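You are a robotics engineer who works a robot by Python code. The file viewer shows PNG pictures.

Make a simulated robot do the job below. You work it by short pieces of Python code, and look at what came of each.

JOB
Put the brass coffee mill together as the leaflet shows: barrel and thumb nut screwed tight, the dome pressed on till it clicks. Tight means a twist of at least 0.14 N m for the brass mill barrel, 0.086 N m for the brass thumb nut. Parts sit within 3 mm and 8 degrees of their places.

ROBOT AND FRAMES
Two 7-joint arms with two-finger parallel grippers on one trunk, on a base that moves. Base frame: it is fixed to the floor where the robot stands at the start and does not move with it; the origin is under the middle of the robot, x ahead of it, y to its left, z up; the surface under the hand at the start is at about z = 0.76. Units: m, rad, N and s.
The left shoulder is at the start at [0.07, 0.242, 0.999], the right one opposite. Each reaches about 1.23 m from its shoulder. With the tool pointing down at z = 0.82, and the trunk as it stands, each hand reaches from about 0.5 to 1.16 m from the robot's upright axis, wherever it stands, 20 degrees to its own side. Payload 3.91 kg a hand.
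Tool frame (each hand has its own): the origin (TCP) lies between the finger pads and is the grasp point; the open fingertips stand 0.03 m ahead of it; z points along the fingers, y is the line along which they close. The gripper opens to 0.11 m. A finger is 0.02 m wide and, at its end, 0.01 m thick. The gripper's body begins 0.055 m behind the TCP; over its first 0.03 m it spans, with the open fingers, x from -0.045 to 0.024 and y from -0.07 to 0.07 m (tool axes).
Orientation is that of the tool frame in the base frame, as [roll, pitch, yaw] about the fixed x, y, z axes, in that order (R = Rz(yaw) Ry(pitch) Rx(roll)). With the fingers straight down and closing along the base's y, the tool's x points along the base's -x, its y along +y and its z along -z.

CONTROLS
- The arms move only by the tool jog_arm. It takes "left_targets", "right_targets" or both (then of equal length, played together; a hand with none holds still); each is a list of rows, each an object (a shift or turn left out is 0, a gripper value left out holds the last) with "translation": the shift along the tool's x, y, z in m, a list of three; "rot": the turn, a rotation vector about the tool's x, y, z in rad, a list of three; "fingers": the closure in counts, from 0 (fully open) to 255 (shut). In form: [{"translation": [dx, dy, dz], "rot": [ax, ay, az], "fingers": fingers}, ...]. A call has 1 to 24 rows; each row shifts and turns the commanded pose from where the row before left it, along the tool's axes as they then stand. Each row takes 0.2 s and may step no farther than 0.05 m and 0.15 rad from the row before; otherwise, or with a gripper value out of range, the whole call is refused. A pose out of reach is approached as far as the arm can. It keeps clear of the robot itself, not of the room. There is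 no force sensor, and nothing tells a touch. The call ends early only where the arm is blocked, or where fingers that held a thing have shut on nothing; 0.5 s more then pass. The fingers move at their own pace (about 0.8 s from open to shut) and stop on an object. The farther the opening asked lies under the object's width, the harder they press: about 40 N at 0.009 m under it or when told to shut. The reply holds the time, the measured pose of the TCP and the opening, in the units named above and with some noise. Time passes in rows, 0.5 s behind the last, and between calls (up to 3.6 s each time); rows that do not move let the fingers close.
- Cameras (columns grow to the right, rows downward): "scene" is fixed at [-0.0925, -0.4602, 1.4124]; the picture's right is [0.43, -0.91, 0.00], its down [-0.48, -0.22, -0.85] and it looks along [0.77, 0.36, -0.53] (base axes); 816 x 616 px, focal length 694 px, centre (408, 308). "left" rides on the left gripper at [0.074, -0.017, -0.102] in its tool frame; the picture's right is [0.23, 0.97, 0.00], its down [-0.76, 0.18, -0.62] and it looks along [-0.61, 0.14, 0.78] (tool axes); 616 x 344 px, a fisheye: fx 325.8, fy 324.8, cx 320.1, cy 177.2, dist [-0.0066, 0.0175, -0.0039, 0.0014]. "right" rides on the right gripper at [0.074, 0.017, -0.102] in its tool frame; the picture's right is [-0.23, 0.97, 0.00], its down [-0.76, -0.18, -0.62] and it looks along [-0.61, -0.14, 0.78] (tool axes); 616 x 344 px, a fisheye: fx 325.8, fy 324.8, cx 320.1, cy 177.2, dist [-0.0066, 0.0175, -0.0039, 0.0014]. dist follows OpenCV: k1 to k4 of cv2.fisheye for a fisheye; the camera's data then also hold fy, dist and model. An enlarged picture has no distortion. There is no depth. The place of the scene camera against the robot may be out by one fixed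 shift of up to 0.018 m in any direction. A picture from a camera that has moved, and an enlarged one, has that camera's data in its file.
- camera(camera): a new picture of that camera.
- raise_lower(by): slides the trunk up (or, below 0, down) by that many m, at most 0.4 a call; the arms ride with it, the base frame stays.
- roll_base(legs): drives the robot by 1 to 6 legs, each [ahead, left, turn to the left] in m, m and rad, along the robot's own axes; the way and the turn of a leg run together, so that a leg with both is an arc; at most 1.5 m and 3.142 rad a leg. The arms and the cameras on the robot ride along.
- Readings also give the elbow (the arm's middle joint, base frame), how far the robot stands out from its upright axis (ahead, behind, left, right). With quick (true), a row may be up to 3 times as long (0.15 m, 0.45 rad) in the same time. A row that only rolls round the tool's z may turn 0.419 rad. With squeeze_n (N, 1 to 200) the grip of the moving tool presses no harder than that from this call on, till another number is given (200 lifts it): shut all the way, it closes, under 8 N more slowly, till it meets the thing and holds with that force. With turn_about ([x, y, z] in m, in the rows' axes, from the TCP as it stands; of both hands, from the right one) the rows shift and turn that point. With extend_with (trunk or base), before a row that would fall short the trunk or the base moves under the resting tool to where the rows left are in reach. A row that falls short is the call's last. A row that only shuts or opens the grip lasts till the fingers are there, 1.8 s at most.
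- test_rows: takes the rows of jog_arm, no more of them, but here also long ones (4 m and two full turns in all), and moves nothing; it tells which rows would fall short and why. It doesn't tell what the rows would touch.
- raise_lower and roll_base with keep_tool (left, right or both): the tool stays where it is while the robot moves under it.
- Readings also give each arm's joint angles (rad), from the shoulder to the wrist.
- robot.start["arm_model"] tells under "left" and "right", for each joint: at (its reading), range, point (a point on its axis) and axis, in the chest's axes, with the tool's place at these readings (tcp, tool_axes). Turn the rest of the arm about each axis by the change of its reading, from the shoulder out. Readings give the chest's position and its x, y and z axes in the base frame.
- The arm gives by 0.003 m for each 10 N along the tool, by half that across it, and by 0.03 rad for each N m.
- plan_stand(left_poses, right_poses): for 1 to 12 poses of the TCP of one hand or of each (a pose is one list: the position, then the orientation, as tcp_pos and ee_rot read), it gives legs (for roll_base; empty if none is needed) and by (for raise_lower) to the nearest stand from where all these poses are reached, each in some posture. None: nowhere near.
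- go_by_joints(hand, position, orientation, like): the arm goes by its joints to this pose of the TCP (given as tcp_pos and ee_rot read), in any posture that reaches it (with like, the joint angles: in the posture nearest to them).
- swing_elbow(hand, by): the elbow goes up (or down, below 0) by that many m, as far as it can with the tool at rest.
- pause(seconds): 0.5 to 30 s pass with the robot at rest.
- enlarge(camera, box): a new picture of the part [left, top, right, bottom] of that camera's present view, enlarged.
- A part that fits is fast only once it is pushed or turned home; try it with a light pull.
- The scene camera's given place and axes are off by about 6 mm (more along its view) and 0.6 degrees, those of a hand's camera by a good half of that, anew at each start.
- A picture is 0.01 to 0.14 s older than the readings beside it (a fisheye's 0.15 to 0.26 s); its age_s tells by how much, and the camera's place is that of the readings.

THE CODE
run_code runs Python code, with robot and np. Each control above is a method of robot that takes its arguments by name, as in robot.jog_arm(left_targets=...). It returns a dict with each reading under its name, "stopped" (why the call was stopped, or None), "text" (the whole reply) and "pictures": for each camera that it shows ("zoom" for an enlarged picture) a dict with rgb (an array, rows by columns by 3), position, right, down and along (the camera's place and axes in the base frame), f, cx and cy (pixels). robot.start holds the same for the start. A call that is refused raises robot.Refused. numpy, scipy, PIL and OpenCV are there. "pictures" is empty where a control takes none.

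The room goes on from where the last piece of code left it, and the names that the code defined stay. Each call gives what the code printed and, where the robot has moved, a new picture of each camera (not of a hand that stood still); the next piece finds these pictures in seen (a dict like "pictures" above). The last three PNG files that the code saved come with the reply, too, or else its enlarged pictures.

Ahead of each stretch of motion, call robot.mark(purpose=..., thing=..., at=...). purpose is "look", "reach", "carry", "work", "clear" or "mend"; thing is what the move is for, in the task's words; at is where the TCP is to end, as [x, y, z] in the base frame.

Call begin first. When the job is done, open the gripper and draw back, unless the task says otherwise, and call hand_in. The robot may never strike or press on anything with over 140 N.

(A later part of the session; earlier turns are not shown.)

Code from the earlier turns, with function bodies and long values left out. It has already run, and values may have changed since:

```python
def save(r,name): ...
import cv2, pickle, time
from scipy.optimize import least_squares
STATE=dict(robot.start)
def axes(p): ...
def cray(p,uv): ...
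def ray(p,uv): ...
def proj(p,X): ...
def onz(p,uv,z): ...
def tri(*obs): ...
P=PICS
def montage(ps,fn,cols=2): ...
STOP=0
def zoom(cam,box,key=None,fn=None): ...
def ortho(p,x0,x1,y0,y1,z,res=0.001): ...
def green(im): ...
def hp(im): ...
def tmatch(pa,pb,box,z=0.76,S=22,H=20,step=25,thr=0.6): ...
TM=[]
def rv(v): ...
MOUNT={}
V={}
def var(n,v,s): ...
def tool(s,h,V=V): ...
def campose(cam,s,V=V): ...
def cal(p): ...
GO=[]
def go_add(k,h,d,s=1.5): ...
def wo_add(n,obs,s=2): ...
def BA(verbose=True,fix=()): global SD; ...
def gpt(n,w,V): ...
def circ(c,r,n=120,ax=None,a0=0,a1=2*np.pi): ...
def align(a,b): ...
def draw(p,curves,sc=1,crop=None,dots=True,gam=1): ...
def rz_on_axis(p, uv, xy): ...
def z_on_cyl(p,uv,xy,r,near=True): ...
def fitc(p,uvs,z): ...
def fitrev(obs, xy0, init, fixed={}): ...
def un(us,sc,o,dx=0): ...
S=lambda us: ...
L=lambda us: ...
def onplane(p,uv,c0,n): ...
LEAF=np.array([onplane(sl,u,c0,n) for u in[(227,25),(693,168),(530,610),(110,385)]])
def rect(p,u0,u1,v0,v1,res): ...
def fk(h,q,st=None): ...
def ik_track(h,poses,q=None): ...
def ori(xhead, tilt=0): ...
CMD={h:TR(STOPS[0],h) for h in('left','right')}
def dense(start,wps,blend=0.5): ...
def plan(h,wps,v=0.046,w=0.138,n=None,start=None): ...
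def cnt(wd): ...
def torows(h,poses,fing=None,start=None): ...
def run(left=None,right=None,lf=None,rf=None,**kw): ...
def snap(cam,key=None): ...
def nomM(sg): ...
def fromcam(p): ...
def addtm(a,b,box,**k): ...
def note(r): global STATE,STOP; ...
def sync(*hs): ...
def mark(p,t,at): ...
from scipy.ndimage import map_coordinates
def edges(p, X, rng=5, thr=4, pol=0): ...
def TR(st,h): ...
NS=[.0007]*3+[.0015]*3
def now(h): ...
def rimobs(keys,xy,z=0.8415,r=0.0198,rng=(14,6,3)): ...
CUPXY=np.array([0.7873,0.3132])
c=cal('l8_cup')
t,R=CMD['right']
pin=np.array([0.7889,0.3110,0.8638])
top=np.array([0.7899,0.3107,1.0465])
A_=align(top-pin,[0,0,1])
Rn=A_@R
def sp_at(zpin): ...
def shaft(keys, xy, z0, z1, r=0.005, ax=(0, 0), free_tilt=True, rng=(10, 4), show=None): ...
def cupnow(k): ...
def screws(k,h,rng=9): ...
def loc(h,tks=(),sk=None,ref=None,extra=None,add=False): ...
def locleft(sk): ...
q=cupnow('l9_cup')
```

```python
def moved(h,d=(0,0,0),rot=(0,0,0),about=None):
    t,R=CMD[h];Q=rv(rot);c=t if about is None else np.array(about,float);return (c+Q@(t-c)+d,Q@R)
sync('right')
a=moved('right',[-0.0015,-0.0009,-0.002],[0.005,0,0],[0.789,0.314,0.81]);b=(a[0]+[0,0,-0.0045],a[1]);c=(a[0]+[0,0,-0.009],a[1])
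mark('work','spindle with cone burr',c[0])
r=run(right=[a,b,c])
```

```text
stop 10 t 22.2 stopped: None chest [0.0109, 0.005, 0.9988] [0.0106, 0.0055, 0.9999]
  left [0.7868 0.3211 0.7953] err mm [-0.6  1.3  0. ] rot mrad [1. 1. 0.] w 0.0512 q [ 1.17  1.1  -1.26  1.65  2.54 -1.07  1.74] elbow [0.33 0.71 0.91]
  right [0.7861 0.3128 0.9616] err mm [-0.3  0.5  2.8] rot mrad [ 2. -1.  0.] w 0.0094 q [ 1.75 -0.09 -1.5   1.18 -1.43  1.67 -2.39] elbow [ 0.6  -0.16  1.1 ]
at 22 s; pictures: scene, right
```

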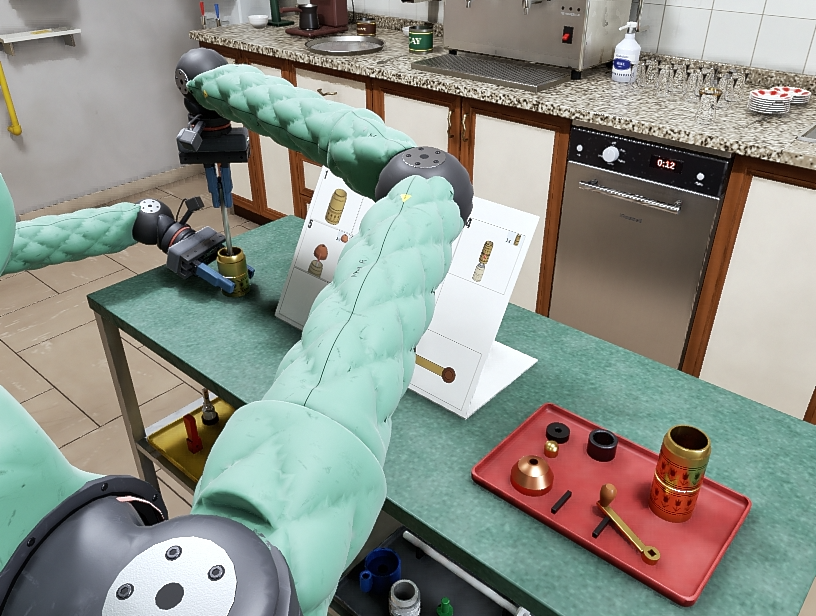

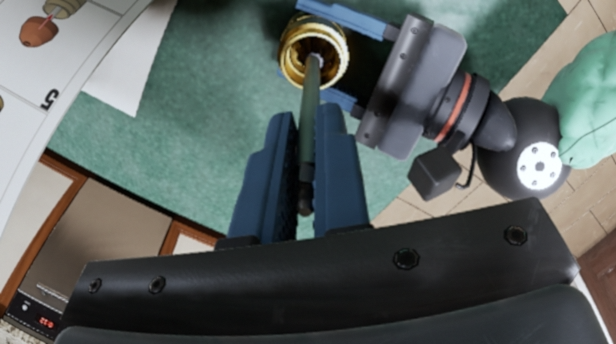

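```python
a=zoom('scene',[160,195,296,298],'s10_cup');b=zoom('left',[240,0,470,200],'l10_cup');c=zoom('scene',[150,125,286,228],'s10_top');d=zoom('right',[240,90,400,250],'r10_top')
locleft('s10_cup');q=cupnow('l10_cup');shaft([('s10_cup',0.85,0.925),('l10_cup',0.843,0.866)],q,0.85,0)
montage([a,b,c,d],'a.png')
```

```text
loc left [0.7874 0.3213 0.7956] d [ 0.5  0.1  0.2 -1.5  1.1  0.9] n 103 4 rms 0.29
cup [0.7873 0.3131 0.02  ] 1.0
shaft xy [0.787  0.3132] slope [-0.0027 -0.0018] r 0.00506 inl 0.93 100
at 22 s; pictures: a.png
```

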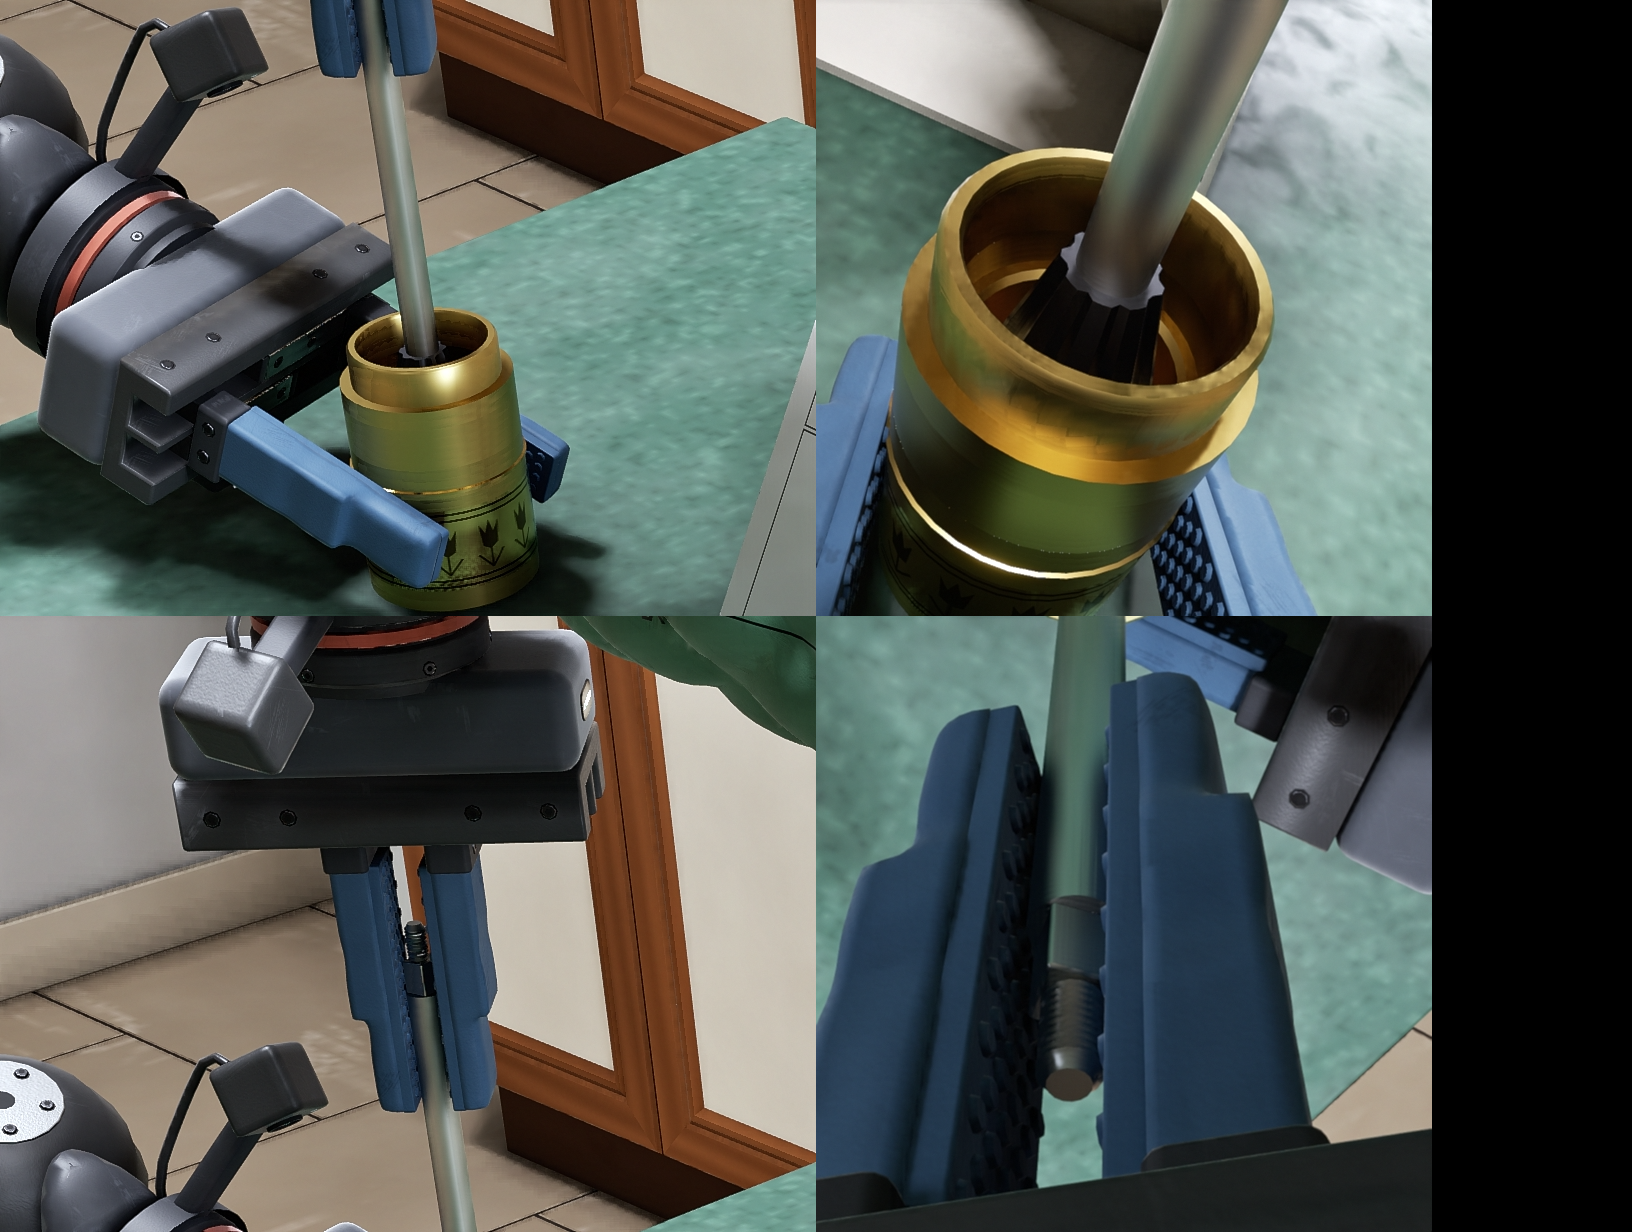

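```python
t,R=CMD['right'];t1=t+[0,0,0.078]
mark('clear','spindle with cone burr',t1)
p0=(t+[0,0,0.002],R)
r=run(right=[p0,p0]+plan('right',[(t1,R)],v=0.035,start=p0),rf={1:cnt(0.04),2:cnt(0.058)})
```

```text
stop 11 t 24.2 stopped: None chest [0.0109, 0.0051, 0.9988] [0.0106, 0.0056, 0.9999]
  left [0.787  0.3209 0.7954] err mm [-0.5  1.1  0.1] rot mrad [0. 2. 1.] w 0.0512 q [ 1.17  1.1  -1.26  1.65  2.54 -1.08  1.74] elbow [0.33 0.71 0.9 ]
  right [0.7863 0.3133 1.0387] err mm [-0.  1.  2.] rot mrad [ 1.  0. -1.] w 0.0573 q [ 1.83 -0.11 -1.46  1.11 -1.39  1.75 -2.42] elbow [ 0.58 -0.15  1.14]
at 24 s; pictures: scene, right
```

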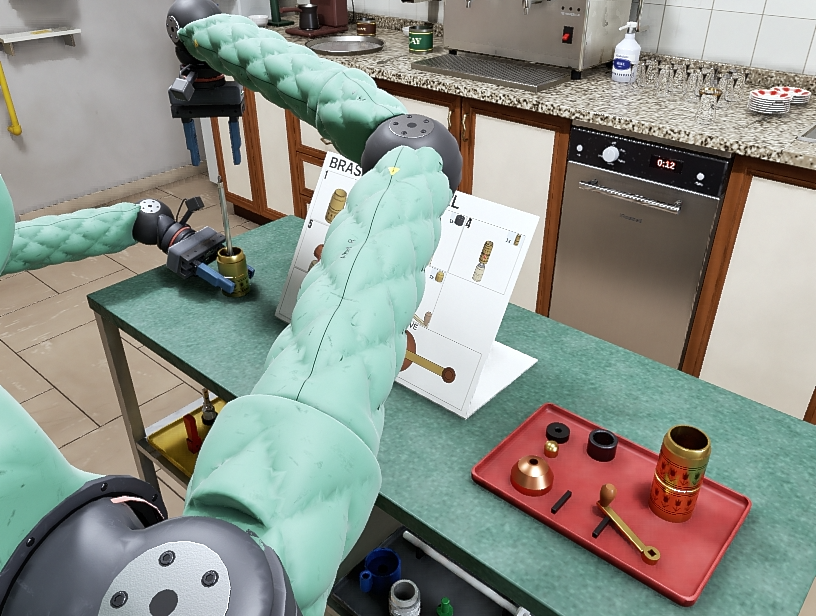

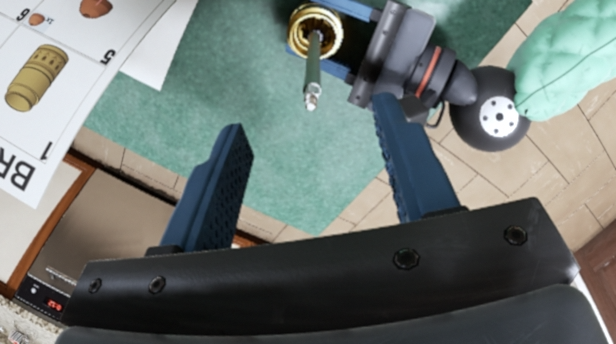

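```python
a=zoom('scene',[160,195,296,298],'s11_cup');b=zoom('left',[240,0,470,200],'l11_cup');c=zoom('scene',[150,100,286,203],'s11_top');d=zoom('right',[255,10,385,140],'r11_top')
locleft('s11_cup');q=cupnow('l11_cup');shaft([('s11_cup',0.85,0.95),('l11_cup',0.843,0.866)],q,0.85,0)
zoom('right',[100,0,300,200],'r11_T1');zoom('right',[200,0,460,20],'r11_T2');zoom('right',[230,60,430,240],'r11_T3');loc('right',['r11_T1','r11_T2','r11_T3'],'s11_top',add=True)
montage([c,d],'a.png')
def boxpts(x,y,z,s=0.008):
    g=np.stack(np.meshgrid(*[np.linspace(a,b,max(2,int(abs(b-a)/s)+2)) for a,b in(x,y,z)]),-1).reshape(-1,3);return g
def hand_pts(h,w,fingers=True):
    sg=1 if h=='right' else -1
    L=[boxpts((-.024,.024),(-.057,.057),(-.08,-.055)),boxpts((-.045,-.024),(-.02,.02),(-.11,-.055)),boxpts((-.033,.033),(-.06,.06),(-.112,-.078)),boxpts((-.04,.04),(-.04,.04),(-.15,-.11))]
    L.append(boxpts((-.016,.016),(-.016,.016),(-.002,.036))@MOUNT[h][1].T+MOUNT[h][0])
    for s in(1,-1):
        L.append(boxpts((-.02,.02),(s*w/2,s*(w/2+.02)),(-.075,-.045)))
        if fingers: L+=[boxpts((-.01,.01),(s*w/2,s*(w/2+.016)),(-.05,.004),.005),boxpts((-.01,.01),(s*w/2,s*(w/2+.011)),(0,.03),.005)]
    return np.vstack(L)
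def d_leaf(X):
    e1=LEAF[2]-LEAF[3];e2=LEAF[0]-LEAF[3];q=X-LEAF[3];u=np.clip(q@e1/(e1@e1),0,1);v=np.clip(q@e2/(e2@e2),0,1);return np.linalg.norm(q-u[:,None]*e1-v[:,None]*e2,axis=1)
def d_cyl(X,xy,r,zt): return np.hypot(np.maximum(np.linalg.norm(X[:,:2]-xy,axis=1)-r,0),np.maximum(X[:,2]-zt,0))
OB={'barrel':((0.5775,-0.499),0.026,0.874),'knob':((0.530,-0.430),0.01,0.81),'dome':((0.5456,-0.3342),0.027,0.797),'spindle':(CUPXY,0.005,0.986)}
from scipy.spatial import cKDTree
def clear(h,poses,w):
    o='left' if h=='right' else 'right';t,R=now(o);kd=cKDTree(hand_pts(o,STATE[o+'_width'])@R.T+t);H=hand_pts(h,w);res={}
    for (t,R),(q,e) in zip(poses,ik_track(h,poses)):
        X=H@R.T+t;p=fk(h,q)[0];arm=np.linspace(p[3],p[5],20);rad=np.linspace(0.08,0.055,20)
        d={'leaf':d_leaf(X).min(),'arm-leaf':(d_leaf(arm)-rad).min(),'table':X[:,2].min()-0.76,'other':kd.query(X)[0].min(),'-ikerr':-e/1000}
        for k,v in OB.items(): d[k]=min(d_cyl(X,*v).min(),(d_cyl(arm,*v)-rad).min())
        for k in d: res.setdefault(k,[]).append(d[k])
    print({k:(round(min(v)*1e3),int(np.argmin(v))) for k,v in res.items()},'q',q.round(2),'n',len(poses))
RINGXY=np.array([0.6345,-0.4026]);CORN=np.array([-0.01,0,0.03])
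def ringpose(xy,ztop,R,depth=0.0065,ahead=0.0007):
    f=R[:,2].copy();f[2]=0;f/=np.linalg.norm(f);return (np.r_[xy,ztop-depth]+ahead*f-R@CORN,R)
R3=ori(132,55);sync('right')
pre=ringpose(RINGXY,0.7895+0.022,R3)
pl=plan('right',[([0.67,0.2,1.045],ori(200,5)),([0.57,-0.3,0.95],ori(148,42)),(pre[0]+[0,0,0.06],R3),pre]);clear('right',pl,0.058)
print(robot.test_rows(right_targets=torows('right',pl))['text'])
R4=ori(12,55);g=ringpose(RINGXY,0.7895,R3)
pl2=plan('right',[(g[0]+[0,0,0.12],R3),([0.59,-0.2,0.99],ori(100,55)),([0.70,0.2,1.04],ori(30,55)),ringpose(CUPXY,1.028,R4)],start=g);pl3=plan('right',[ringpose(CUPXY,0.849,R4)],start=pl2[-1])
clear('right',pl+[g]+pl2+pl3,0.045);print(len(pl2))
print(robot.test_rows(right_targets=torows('right',(pl+[g]+pl2+pl3)[::-3][::-1]))['text'])
```

```text
loc left [0.7873 0.3214 0.7954] d [ 0.4  0.5 -0.  -0.  -0.  -0.1] n 115 4 rms 0.3
cup [0.7873 0.3136 0.0199] 0.9818181818181818
shaft xy [0.7877 0.3137] slope [0.005  0.0037] r 0.00507 inl 0.91 100
loc right [0.7871 0.3132 1.0382] d [ 0.8 -0.  -0.5  1.6 -0.3  1.4] n 114 4 rms 0.24
{'leaf': (49, 14), 'arm-leaf': (56, 13), 'table': (45, 20), 'other': (105, 0), '-ikerr': (0, 2), 'barrel': (27, 20), 'knob': (58, 20), 'dome': (76, 20), 'spindle': (31, 0)} q [ 1.44  1.22 -1.52  1.7  -0.69  1.73 -1.78] n 21
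every row is in reach
{'leaf': (49, 14), 'arm-leaf': (56, 13), 'table': (23, 21), 'other': (10, 48), '-ikerr': (0, 34), 'barrel': (26, 21), 'knob': (63, 21), 'dome': (71, 21), 'spindle': (18, 45)} q [ 1.76  0.02 -1.8   1.68 -2.4   1.3   1.69] n 50
22
every row is in reach
at 24 s; pictures: scene, a.png
```

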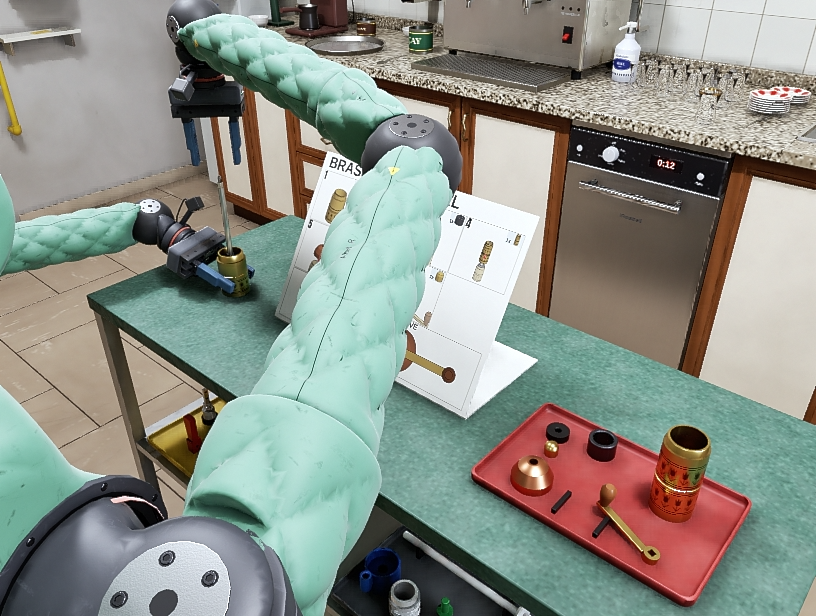

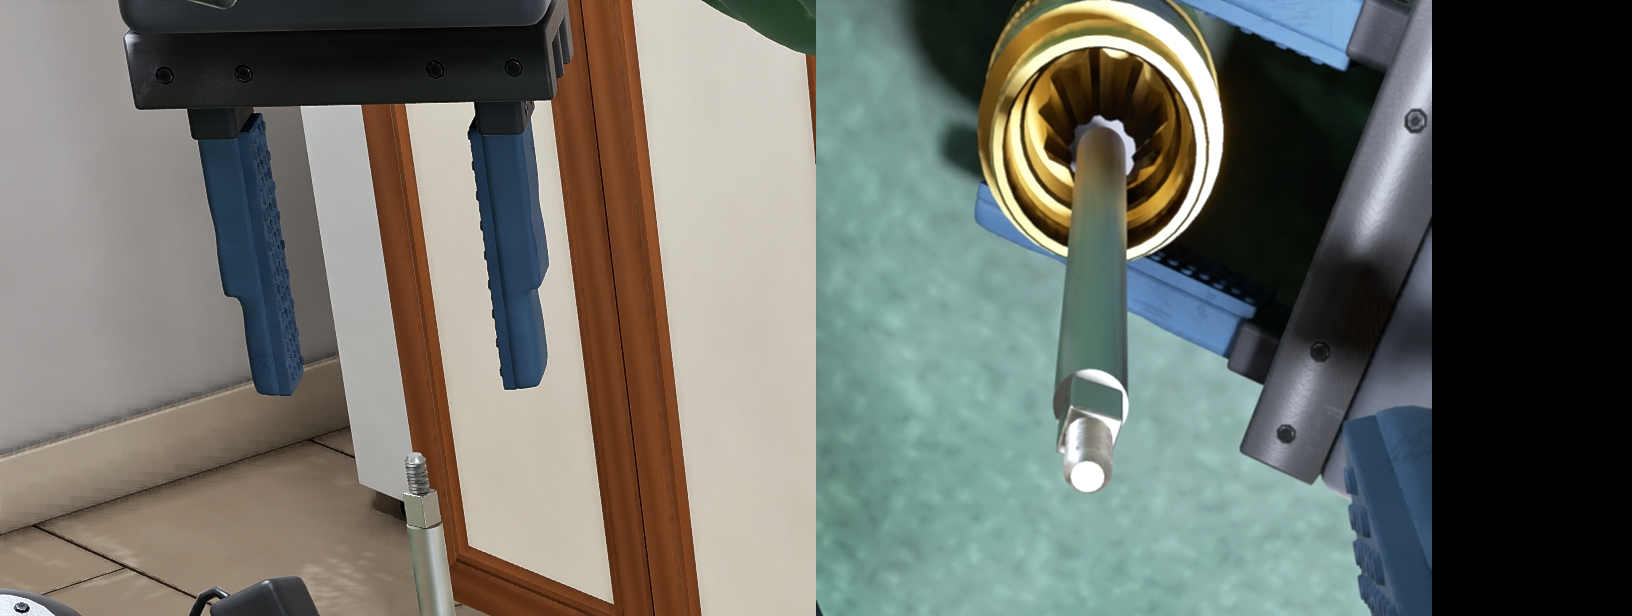

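```python
print('top',tri((cal('s11_top'),(414,456)),(cal('r11_top'),(1088-816,476))))
pl=plan('right',[([0.67,0.2,1.045],ori(200,5)),([0.555,-0.31,0.965],ori(150,40)),(pre[0]+[0,0,0.07],R3),pre]);clear('right',pl,0.058)
mark('reach','ring burr',g[0])
r=run(right=pl)
```

```text
top (array([0.7883, 0.3141, 0.9859]), [2.3571292008661275e-05, 2.3571292008886145e-05])
{'leaf': (68, 14), 'arm-leaf': (78, 14), 'table': (45, 21), 'other': (105, 0), '-ikerr': (0, 2), 'barrel': (27, 21), 'knob': (58, 21), 'dome': (76, 21), 'spindle': (31, 0)} q [ 1.45  1.22 -1.53  1.7  -0.68  1.73 -1.78] n 22
stop 12 t 29.0 stopped: None chest [0.0094, -0.0007, 0.9986] [0.0089, -0.0001, 1.0]
  left [0.7872 0.3199 0.7958] err mm [-0.2  0.1  0.5] rot mrad [1. 1. 2.] w 0.0512 q [ 1.17  1.1  -1.26  1.64  2.55 -1.08  1.73] elbow [0.33 0.71 0.9 ]
  right [ 0.6456 -0.4156  0.8276] err mm [-1.1  0.5 -2.8] rot mrad [2. 0. 4.] w 0.0573 q [ 1.45  1.22 -1.52  1.73 -0.69  1.72 -1.76] elbow [ 0.29 -0.74  0.98]
at 29 s; pictures: scene, right
```

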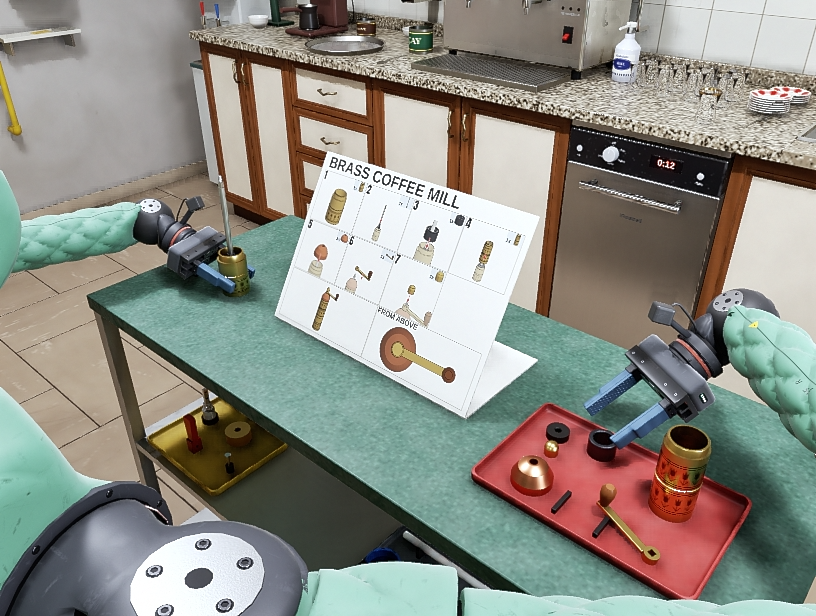

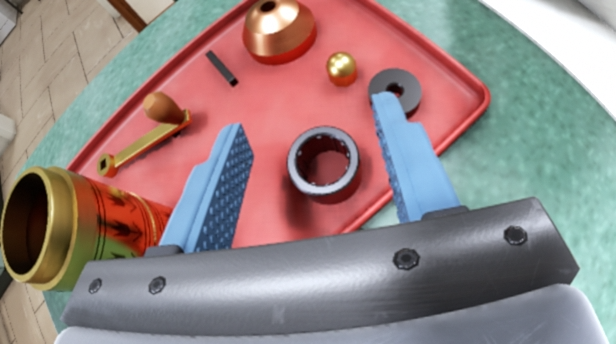

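```python
a=zoom('scene',[555,340,725,468],'s12');b=zoom('right',[220,50,420,230],'r12_ring');montage([a,b],'a.png')
c=zoom('right',[80,80,200,190],'r12_crank');d=zoom('right',[230,0,370,100],'r12_dome');montage([c,d],'b.png')
zoom('right',[420,10,600,200],'r12_T1');zoom('right',[60,0,240,130],'r12_T2')
loc('right',['r12_T1','r12_T2','r12_dome'],'s12',ref=['sT2','sT3','sT4'],add=True)
```

```text
loc right [ 0.6455 -0.415   0.8286] d [-0.1  0.6  1.   1.   2.4 -0.9] n 81 4 rms 0.57
at 29 s; pictures: a.png, b.png
```

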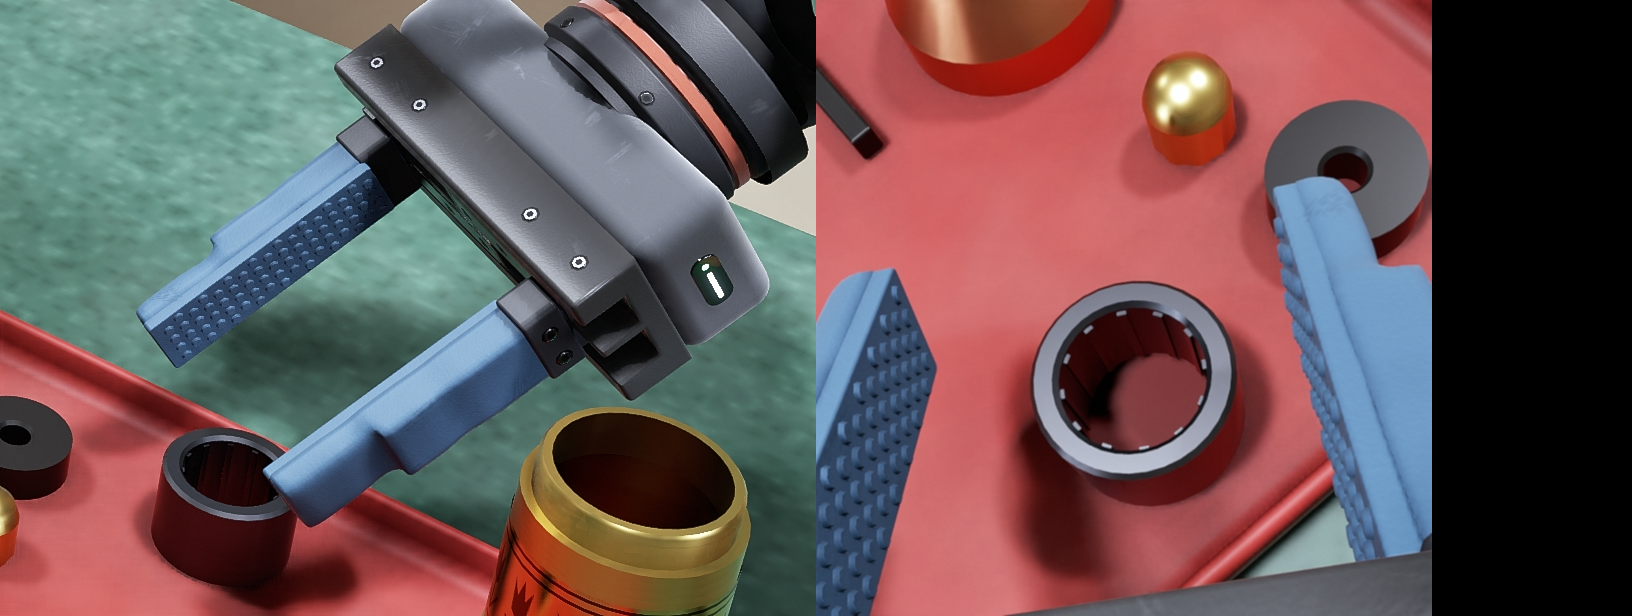

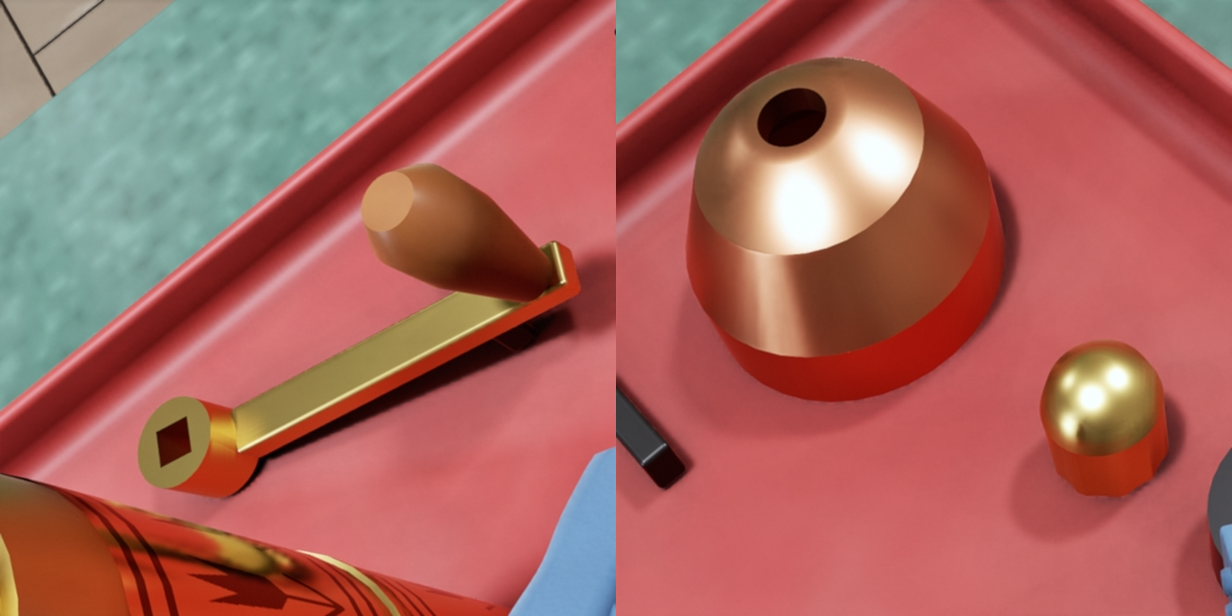

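```python
print([g_[2:4] for g_ in GO if g_[0]=='s12'])
GO[:]=[g_ for g_ in GO if g_[0]!='s12']
go_add('s12','right',{'s+1':(377,63),'s+2':(419.5,105),'s-2':(530.5,214),'s-1':(579,262),'c-+':(178,367),'c++':(145,326)},1)
go_add('r12_ring','right',{'c+-':(894-816,268),'c--':(937-816,369),'c++':(1272-816,187)},1.5)
wo_add('knob0',[('r12_crank',(388,202))],1.5);wo_add('dometop',[('r12_dome',(792-616,117))],2);wo_add('ringtop',[('r12_ring',(1133-816,379))],2)
wo_add('hub',[('r12_crank',(174,442)),('s_crank',(641,484))],1.5)
wo_add('sptop11',[('s11_top',(414,456)),('r11_top',(1088-816,476))],1.5)
t0=time.time();BA(False);print(time.time()-t0)
for k in V:
    if k[0]!='n': print(k,V[k],SD[k])
print(now('right'))
c=cal('r12_ring');w=V[('w','ringtop')]
for r_,dz in((0.0185,-0.001),(0.0175,0),(0.014,0)): print(fitc(c,edges(c,circ(w+[0,0,dz],r_,60),3),w[2]+dz))
K=cal('s_crank');K2=cal('r12_crank')
for a,b in[((612,476),(187,416)),((640,460),(191,452)),((670,492),(161,467)),((642,508),(157,433))]: print(tri((K,a),(K2,b)))
```

```text
[('s+1', array([376.9397,  62.1396])), ('s+2', array([419.6158, 104.292 ])), ('s-2', array([530.2976, 213.8864])), ('s-1', array([578.6899, 262.1621]))]
tm [0.44 0.59 0.72 0.24 0.23 0.24 1.63 0.26 1.69 0.42 0.67 0.17 0.1  0.17 0.23 0.4  0.26 0.24 0.36 0.24 0.43 0.88 0.33 0.2  0.46]
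grip [0.3 0.5 1.  0.9 0.6 1.  0.5 1.4 0.4 0.1 0.8 0.1 0.8 0.4 0.3 1.  0.1 0.2 0.1 0.5 0.8 0.2 0.6 0.6 0.4 0.4 1.3 0.9 0.3 2.4 2.6 1.8 1.6 1.9 0.4 0.9 0.8 1.  0.6
 0.1 0.2 0.4 0.3 0.3 0.3 0.6 0.3 0.2 0.4 0.5 0.2 0.7 1.2 0.9 1.3 0.8 0.9 0.7 0.6 0.9 0.5 1.3 0.5 0.5 0.1 0.1 0.2 1.8 1.4 1.9 2.1 0.2 3.9 0.3 0.5 0.7]
world [0.6 0.5 0.7 0.3 1.4 2.3 0.2 0.5 1.8 1.2 0.5 0.6 0.4 0.4 1.1 0.7 0.7 0.  0. ]
extra []
3.988102436065674
scene [-0.0093 -0.0079 -0.0035  0.0051 -0.0082  0.0031] [0.0008 0.0007 0.0007 0.0003 0.0003 0.0006]
mleft [ 0.0017 -0.0013 -0.0018 -0.0011 -0.0082  0.005 ] [0.0002 0.0002 0.0005 0.0008 0.0008 0.0009]
mright [-0.0042  0.0032  0.0041 -0.0019 -0.0002 -0.0065] [0.0002 0.0002 0.0004 0.0007 0.0008 0.0009]
zt [0.7597] [0.0004]
pad [0.0098 0.0009 0.0295] [0.0001 0.0001 0.0004]
('w', 'sptop0') [ 0.6426 -0.3417  0.9511] [0.0004 0.0004 0.0005]
('w', 'knob0') [ 0.53   -0.4299  0.8089] [0.0005 0.0004 0.0005]
('w', 'lfc') [ 0.8057 -0.2659  0.7645] [0.002  0.0009 0.0018]
s+1 [ 0.0231  0.046  -0.0648] [0.0002 0.0001 0.0004]
s+2 [ 0.023   0.0252 -0.0647] [0.0002 0.0001 0.0004]
s-2 [ 0.0232 -0.0253 -0.0648] [0.0002 0.0001 0.0004]
s-1 [ 0.0233 -0.046  -0.0648] [0.0002 0.0001 0.0004]
('w', 'ringtop') [ 0.635  -0.4028  0.7884] [0.0005 0.0004 0.0007]
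('w', 'dometop') [ 0.5455 -0.3342  0.7966] [0.0005 0.0004 0.0005]
('w', 'hub') [ 0.4852 -0.49    0.7745] [0.0005 0.0005 0.0005]
('w', 'sptop11') [0.7883 0.3141 0.9855] [0.0005 0.0004 0.0007]
(array([ 0.6453, -0.4154,  0.8285]), array([[-0.3838,  0.7407, -0.5515],
       [ 0.4234,  0.6719,  0.6078],
       [ 0.8207, -0.0002, -0.5714]]))
(array([ 0.6349, -0.4027]), np.float64(0.018554032400089703))
(array([ 0.6348, -0.4026]), np.float64(0.0177802190306567))
(array([ 0.6352, -0.403 ]), np.float64(0.013971748534853218))
(array([ 0.4842, -0.4847,  0.775 ]), [0.00026073654056201374, 0.0002607365405619402])
(array([ 0.4905, -0.4891,  0.7748]), [4.960167629298296e-05, 4.960167629304057e-05])
(array([ 0.486 , -0.4951,  0.774 ]), [0.00020662207560096256, 0.00020662207560093193])
(array([ 0.4799, -0.4909,  0.7742]), [0.0002541010845278425, 0.0002541010845280255])
at 29 s; pictures: none, as the robot has not moved
```

```python
RINGXY=np.array([0.6349,-0.4027]);sync('right');g=ringpose(RINGXY,0.789,R3,depth=0.007)
r=run(right=plan('right',[g],v=0.015),rf={0:cnt(0.046)})
```

```text
stop 13 t 30.8 stopped: None chest [0.0093, -0.0006, 0.9986] [0.0088, -0.0001, 1.0]
  left [0.7872 0.32   0.7958] err mm [-0.2  0.2  0.4] rot mrad [1. 2. 1.] w 0.0512 q [ 1.17  1.1  -1.26  1.64  2.55 -1.08  1.73] elbow [0.33 0.71 0.9 ]
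  right [ 0.6478 -0.4163  0.8069] err mm [ 0.7 -0.1 -0.5] rot mrad [ 2.  1. -4.] w 0.0463 q [ 1.42  1.22 -1.52  1.72 -0.7   1.7  -1.78] elbow [ 0.29 -0.74  0.97]
at 31 s; pictures: scene, right
```

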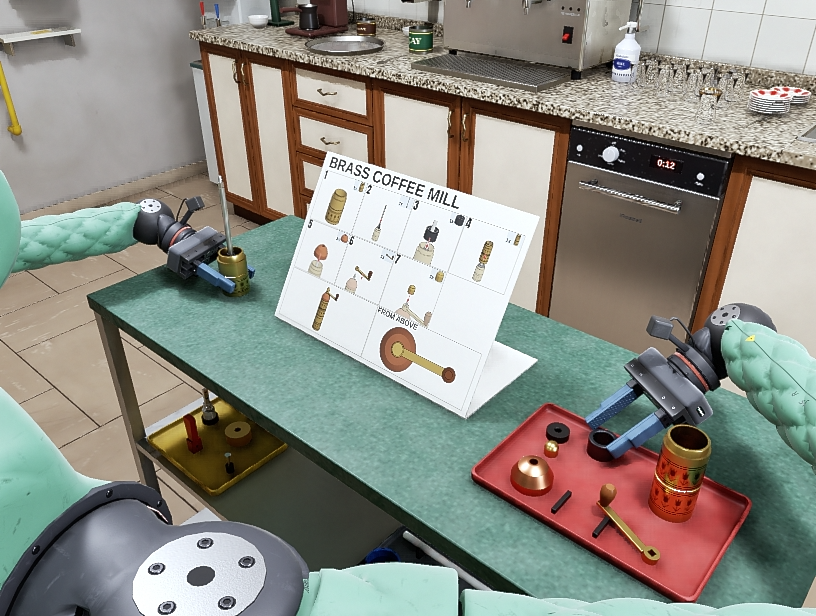

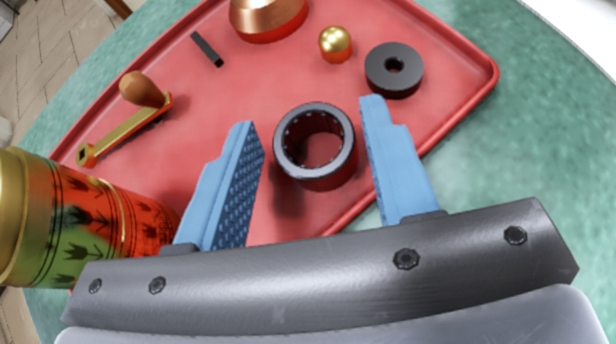

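```python
a=zoom('scene',[555,350,725,478],'s13');b=zoom('right',[230,80,410,250],'r13_ring');montage([a,b],'a.png')
zoom('right',[420,10,600,200],'r13_T1');zoom('right',[60,0,240,130],'r13_T2')
loc('right',['r13_T1','r13_T2'],'s13',ref=['sT2','sT3','sT4'])
t,R=now('right');print(t+R@CORN,t-g[0]);c=cal('r13_ring');print(fitc(c,edges(c,circ(np.r_[RINGXY,0.788],0.0185,60),8),0.788))
```

```text
loc right [ 0.647  -0.4166  0.8062] d [-0.7 -0.3 -0.8 -4.5  0.2  1.6] n 75 4 rms 0.55
[ 0.6344 -0.4027  0.7807] [-0.     -0.0005 -0.0012]
(array([ 0.6345, -0.4021]), np.float64(0.018337631288295245))
at 31 s; pictures: a.png
```

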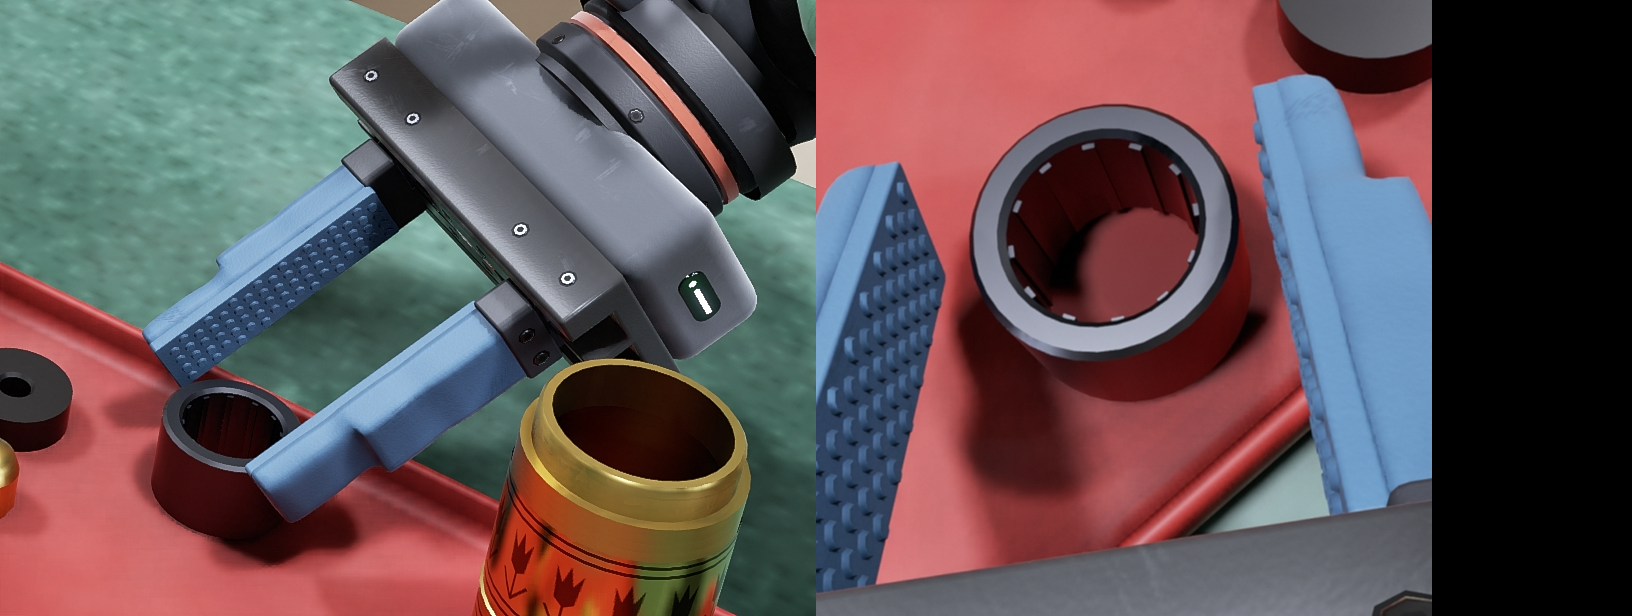

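```python
sync('right');g=CMD['right'];G13=g
r=run(right=[g],rf={0:255},squeeze_n=25)
if 0.033<r['right_width']<0.039:
    R4=ori(24,55);mark('carry','ring burr',ringpose(CUPXY,0.849,R4)[0])
    r=run(right=plan('right',[(g[0]+[0,0,0.07],g[1])],v=0.03))
```

```text
stop 14 t 31.8 stopped: None chest [0.0093, -0.0006, 0.9986] [0.0088, -0.0001, 1.0]
  left [0.7872 0.32   0.7958] err mm [-0.2  0.2  0.4] rot mrad [1. 2. 1.] w 0.0512 q [ 1.17  1.1  -1.26  1.64  2.55 -1.08  1.73] elbow [0.33 0.71 0.9 ]
  right [ 0.6468 -0.4161  0.8069] err mm [-0.2  0.5  0.8] rot mrad [10. -8. -3.] w 0.0361 q [ 1.42  1.22 -1.52  1.72 -0.7   1.7  -1.78] elbow [ 0.29 -0.74  0.97]
stop 15 t 33.2 stopped: None chest [0.0093, -0.0007, 0.9985] [0.0088, -0.0002, 1.0]
  left [0.7871 0.3199 0.7958] err mm [-0.3  0.1  0.5] rot mrad [1. 2. 1.] w 0.0512 q [ 1.17  1.1  -1.26  1.64  2.55 -1.08  1.73] elbow [0.33 0.71 0.9 ]
  right [ 0.6453 -0.4163  0.8783] err mm [-1.7  0.3  2.1] rot mrad [ 7. -7. -2.] w 0.0361 q [ 1.5   1.23 -1.49  1.73 -0.65  1.76 -1.7 ] elbow [ 0.29 -0.74  0.99]
at 33 s; pictures: scene, right
```

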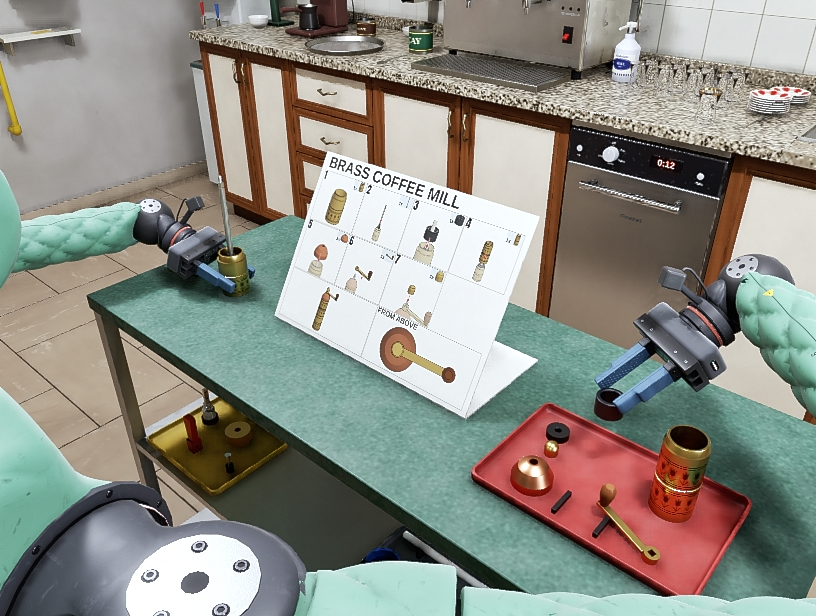

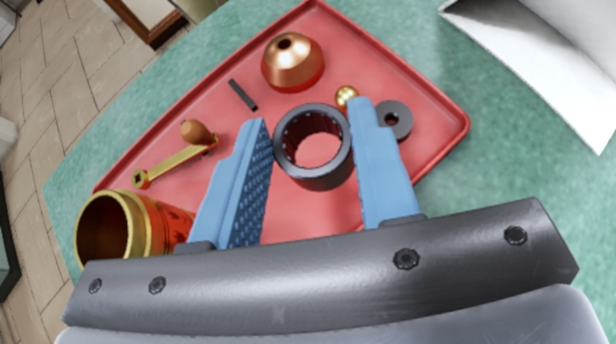

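```python
a=zoom('scene',[560,300,730,428],'s15');b=zoom('right',[230,80,410,250],'r15_ring');montage([a,b],'a.png')
def tcam(k):
    p=P[k];h=p['cam'];d=V['m'+h];M=rv(d[3:])@MOUNT[h][1];return dict(p,position=MOUNT[h][0]+d[:3],right=M[:,0],down=M[:,1],along=M[:,2])
def fitpose(items,c0,ax0,rngs=(10,5,3),sig_ax=0.05,sig_c=0.003,free_r=0.0002,show=None):
    # items: (camera dict, r, dz, a0, a1, pol): circles of one turned part; fit centre and axis
    c0=np.array(c0,float);ax0=np.array(ax0,float)/np.linalg.norm(ax0);B=align([0,0,1],ax0);x=np.zeros(5+len(items))
    def pose(x): return c0+x[:3],B@rv([x[3],x[4],0])
    for g_ in rngs:
        c,M=pose(x);E=[]
        for i,(p,r_,dz,a0,a1,pol) in enumerate(items):
            X=circ([0,0,dz],r_+x[5+i],max(8,int(abs(a1-a0)/5)),None,np.radians(a0),np.radians(a1))@M.T+c
            e=edges(p,X,g_ if p['cam']!='scene' else max(2,g_/2),pol=pol);E.append(cray(p,e)@axes(p).T if len(e) else np.zeros((0,3)))
        def f(x):
            c,M=pose(x);r=[x[:3]/sig_c,x[3:5]/sig_ax,x[5:]/free_r]
            for i,((p,r_,dz,*_),D) in enumerate(zip(items,E)):
                o=(p['position']-c)@M;d=D@M;s=(dz-o[2])/d[:,2];Q=(o+d*s[:,None])[:,:2];n=Q/np.linalg.norm(Q,axis=1)[:,None]
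                k=np.abs(d[:,2])/np.hypot(d[:,2],(d[:,:2]*n).sum(1));r.append((np.linalg.norm(Q,axis=1)-r_-x[5+i])*k/s*p['f']/0.7)
            return np.concatenate(r)
        s=least_squares(f,x,x_scale=1e-3,loss='cauchy',f_scale=g_/2.);x=s.x
    c,M=pose(x);print('centre',c,'axis',M[:,2],'dr mm',(x[5:]*1e3).round(2),'inl',(np.abs(s.fun)<2).mean().round(2),[len(e) for e in E])
    if show:
        ims={}
        for i,(p,r_,dz,a0,a1,pol) in enumerate(items): ims.setdefault(p.get('key'),(p,[]))[1].append(circ([0,0,dz],r_+x[5+i],40,None,np.radians(a0),np.radians(a1))@M.T+c)
        montage([draw(p,cs) for p,cs in ims.values()],show,3)
    return c,M[:,2]
t,R=G13;c0=(np.r_[RINGXY,0.789]-t)@R;a0=R[2];print(c0,a0)
for k in('r13_ring','r15_ring'): rc,ra=fitpose([(tcam(k),0.0177,0,0,360,1),(tcam(k),0.0146,0,0,360,-1)],c0,a0,free_r=0.0001,show='b.png')
```

```text
[-0.0034  0.0003  0.025 ] [ 0.8187 -0.0028 -0.5742]
centre [-0.0028  0.0008  0.0242] axis [ 0.8217 -0.0002 -0.57  ] dr mm [ 0.1  -0.18] inl 1.0 [72, 72]
centre [-0.0034 -0.      0.0253] axis [ 0.8194  0.0069 -0.5732] dr mm [ 0.07 -0.19] inl 0.99 [68, 72]
at 33 s; pictures: a.png, b.png
```

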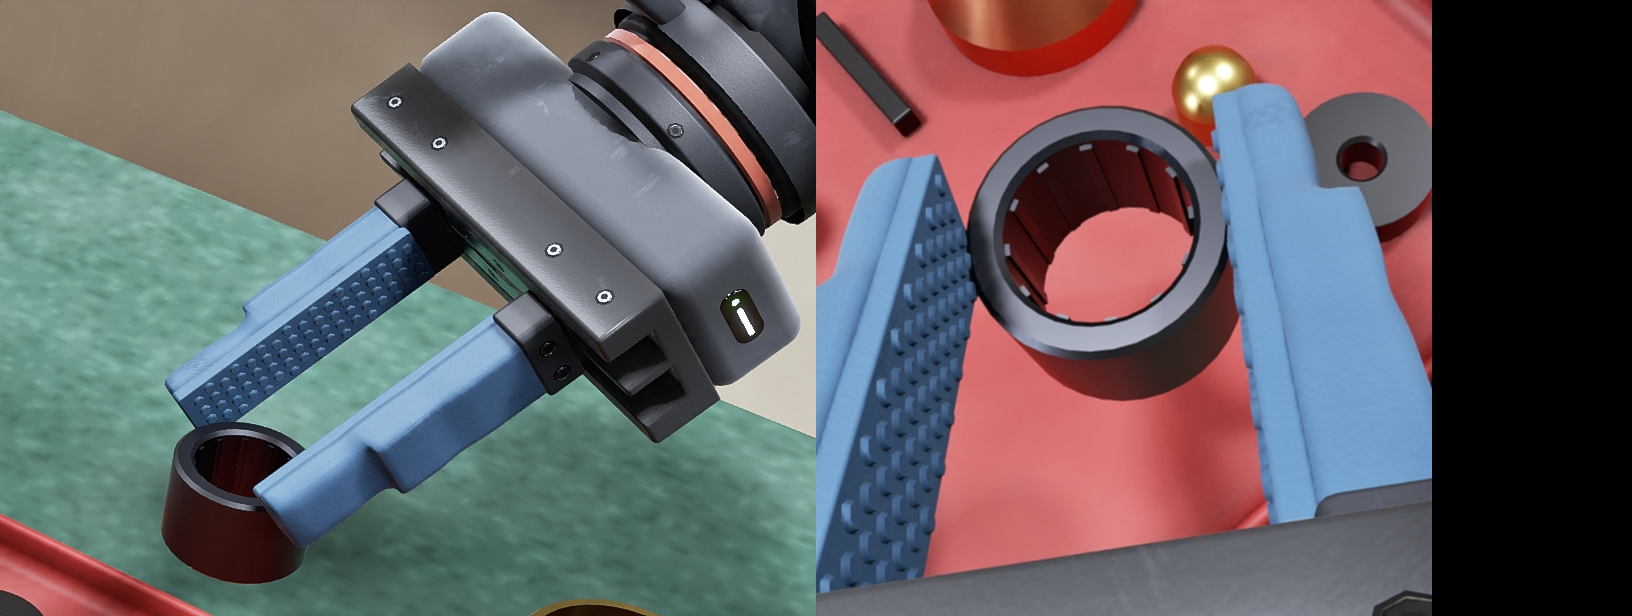

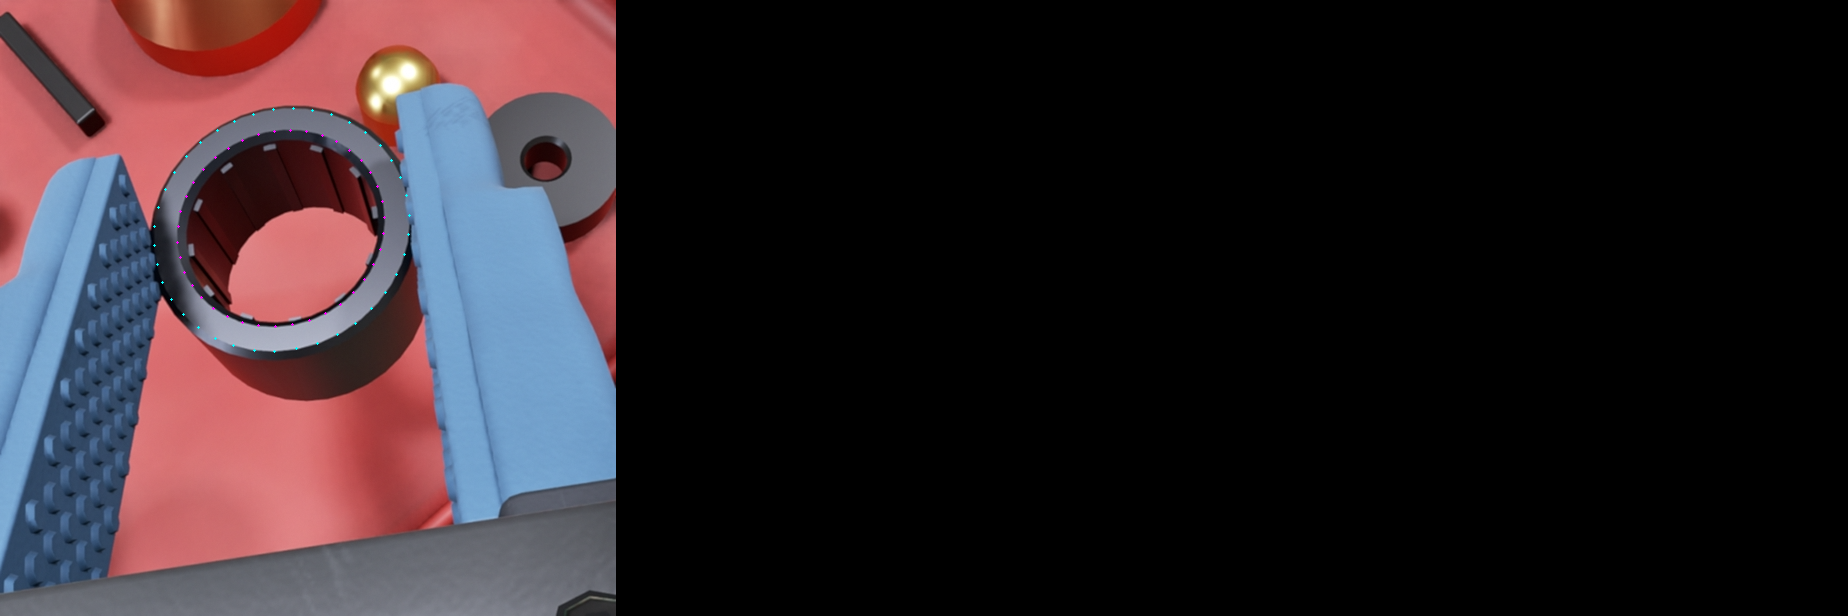

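```python
RC=np.array([-0.0034,0,0.0252]);sync('right');t,R=CMD['right']
def rp(xy,zt,R): return (np.r_[xy,zt]-R@RC,R)
pl=plan('right',[([0.625,-0.39,0.97],ori(128,55)),([0.585,-0.2,1.0],ori(100,55)),([0.69,0.21,1.05],ori(38,55)),rp([0.788,0.3138],1.026,R4)]);clear('right',pl,0.037)
tr=robot.test_rows(right_targets=torows('right',pl));print(tr['text'])
print(np.array([p[0]+p[1]@RC for p in pl[-6:]]))
if 'every row' in tr['text']: r=run(right=pl)
```

```text
{'leaf': (77, 6), 'arm-leaf': (121, 7), 'table': (109, 0), 'other': (109, 20), '-ikerr': (0, 11), 'barrel': (47, 0), 'knob': (90, 0), 'dome': (105, 0), 'spindle': (34, 20)} q [ 1.93  0.09 -1.67  1.67 -2.16  1.15  1.39] n 21
every row is in reach
[[0.6968 0.171  1.0246]
 [0.7124 0.2085 1.0278]
 [0.732  0.2475 1.0297]
 [0.7589 0.2815 1.0284]
 [0.7783 0.303  1.0268]
 [0.788  0.3138 1.026 ]]
stop 16 t 38.4 stopped: None chest [0.0106, 0.004, 0.9983] [0.0102, 0.005, 0.9999]
  left [0.7872 0.3224 0.7961] err mm [-0.2  2.6  0.8] rot mrad [-0.  2.  2.] w 0.0512 q [ 1.17  1.1  -1.26  1.65  2.55 -1.08  1.74] elbow [0.33 0.71 0.9 ]
  right [0.7732 0.306  1.0394] err mm [ 2.3 -0.1 -3.8] rot mrad [-9.  3. -1.] w 0.0356 q [ 2.01  0.09 -1.74  1.69 -2.12  1.1   1.43] elbow [ 0.57 -0.26  1.22]
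at 38 s; pictures: scene, right
```

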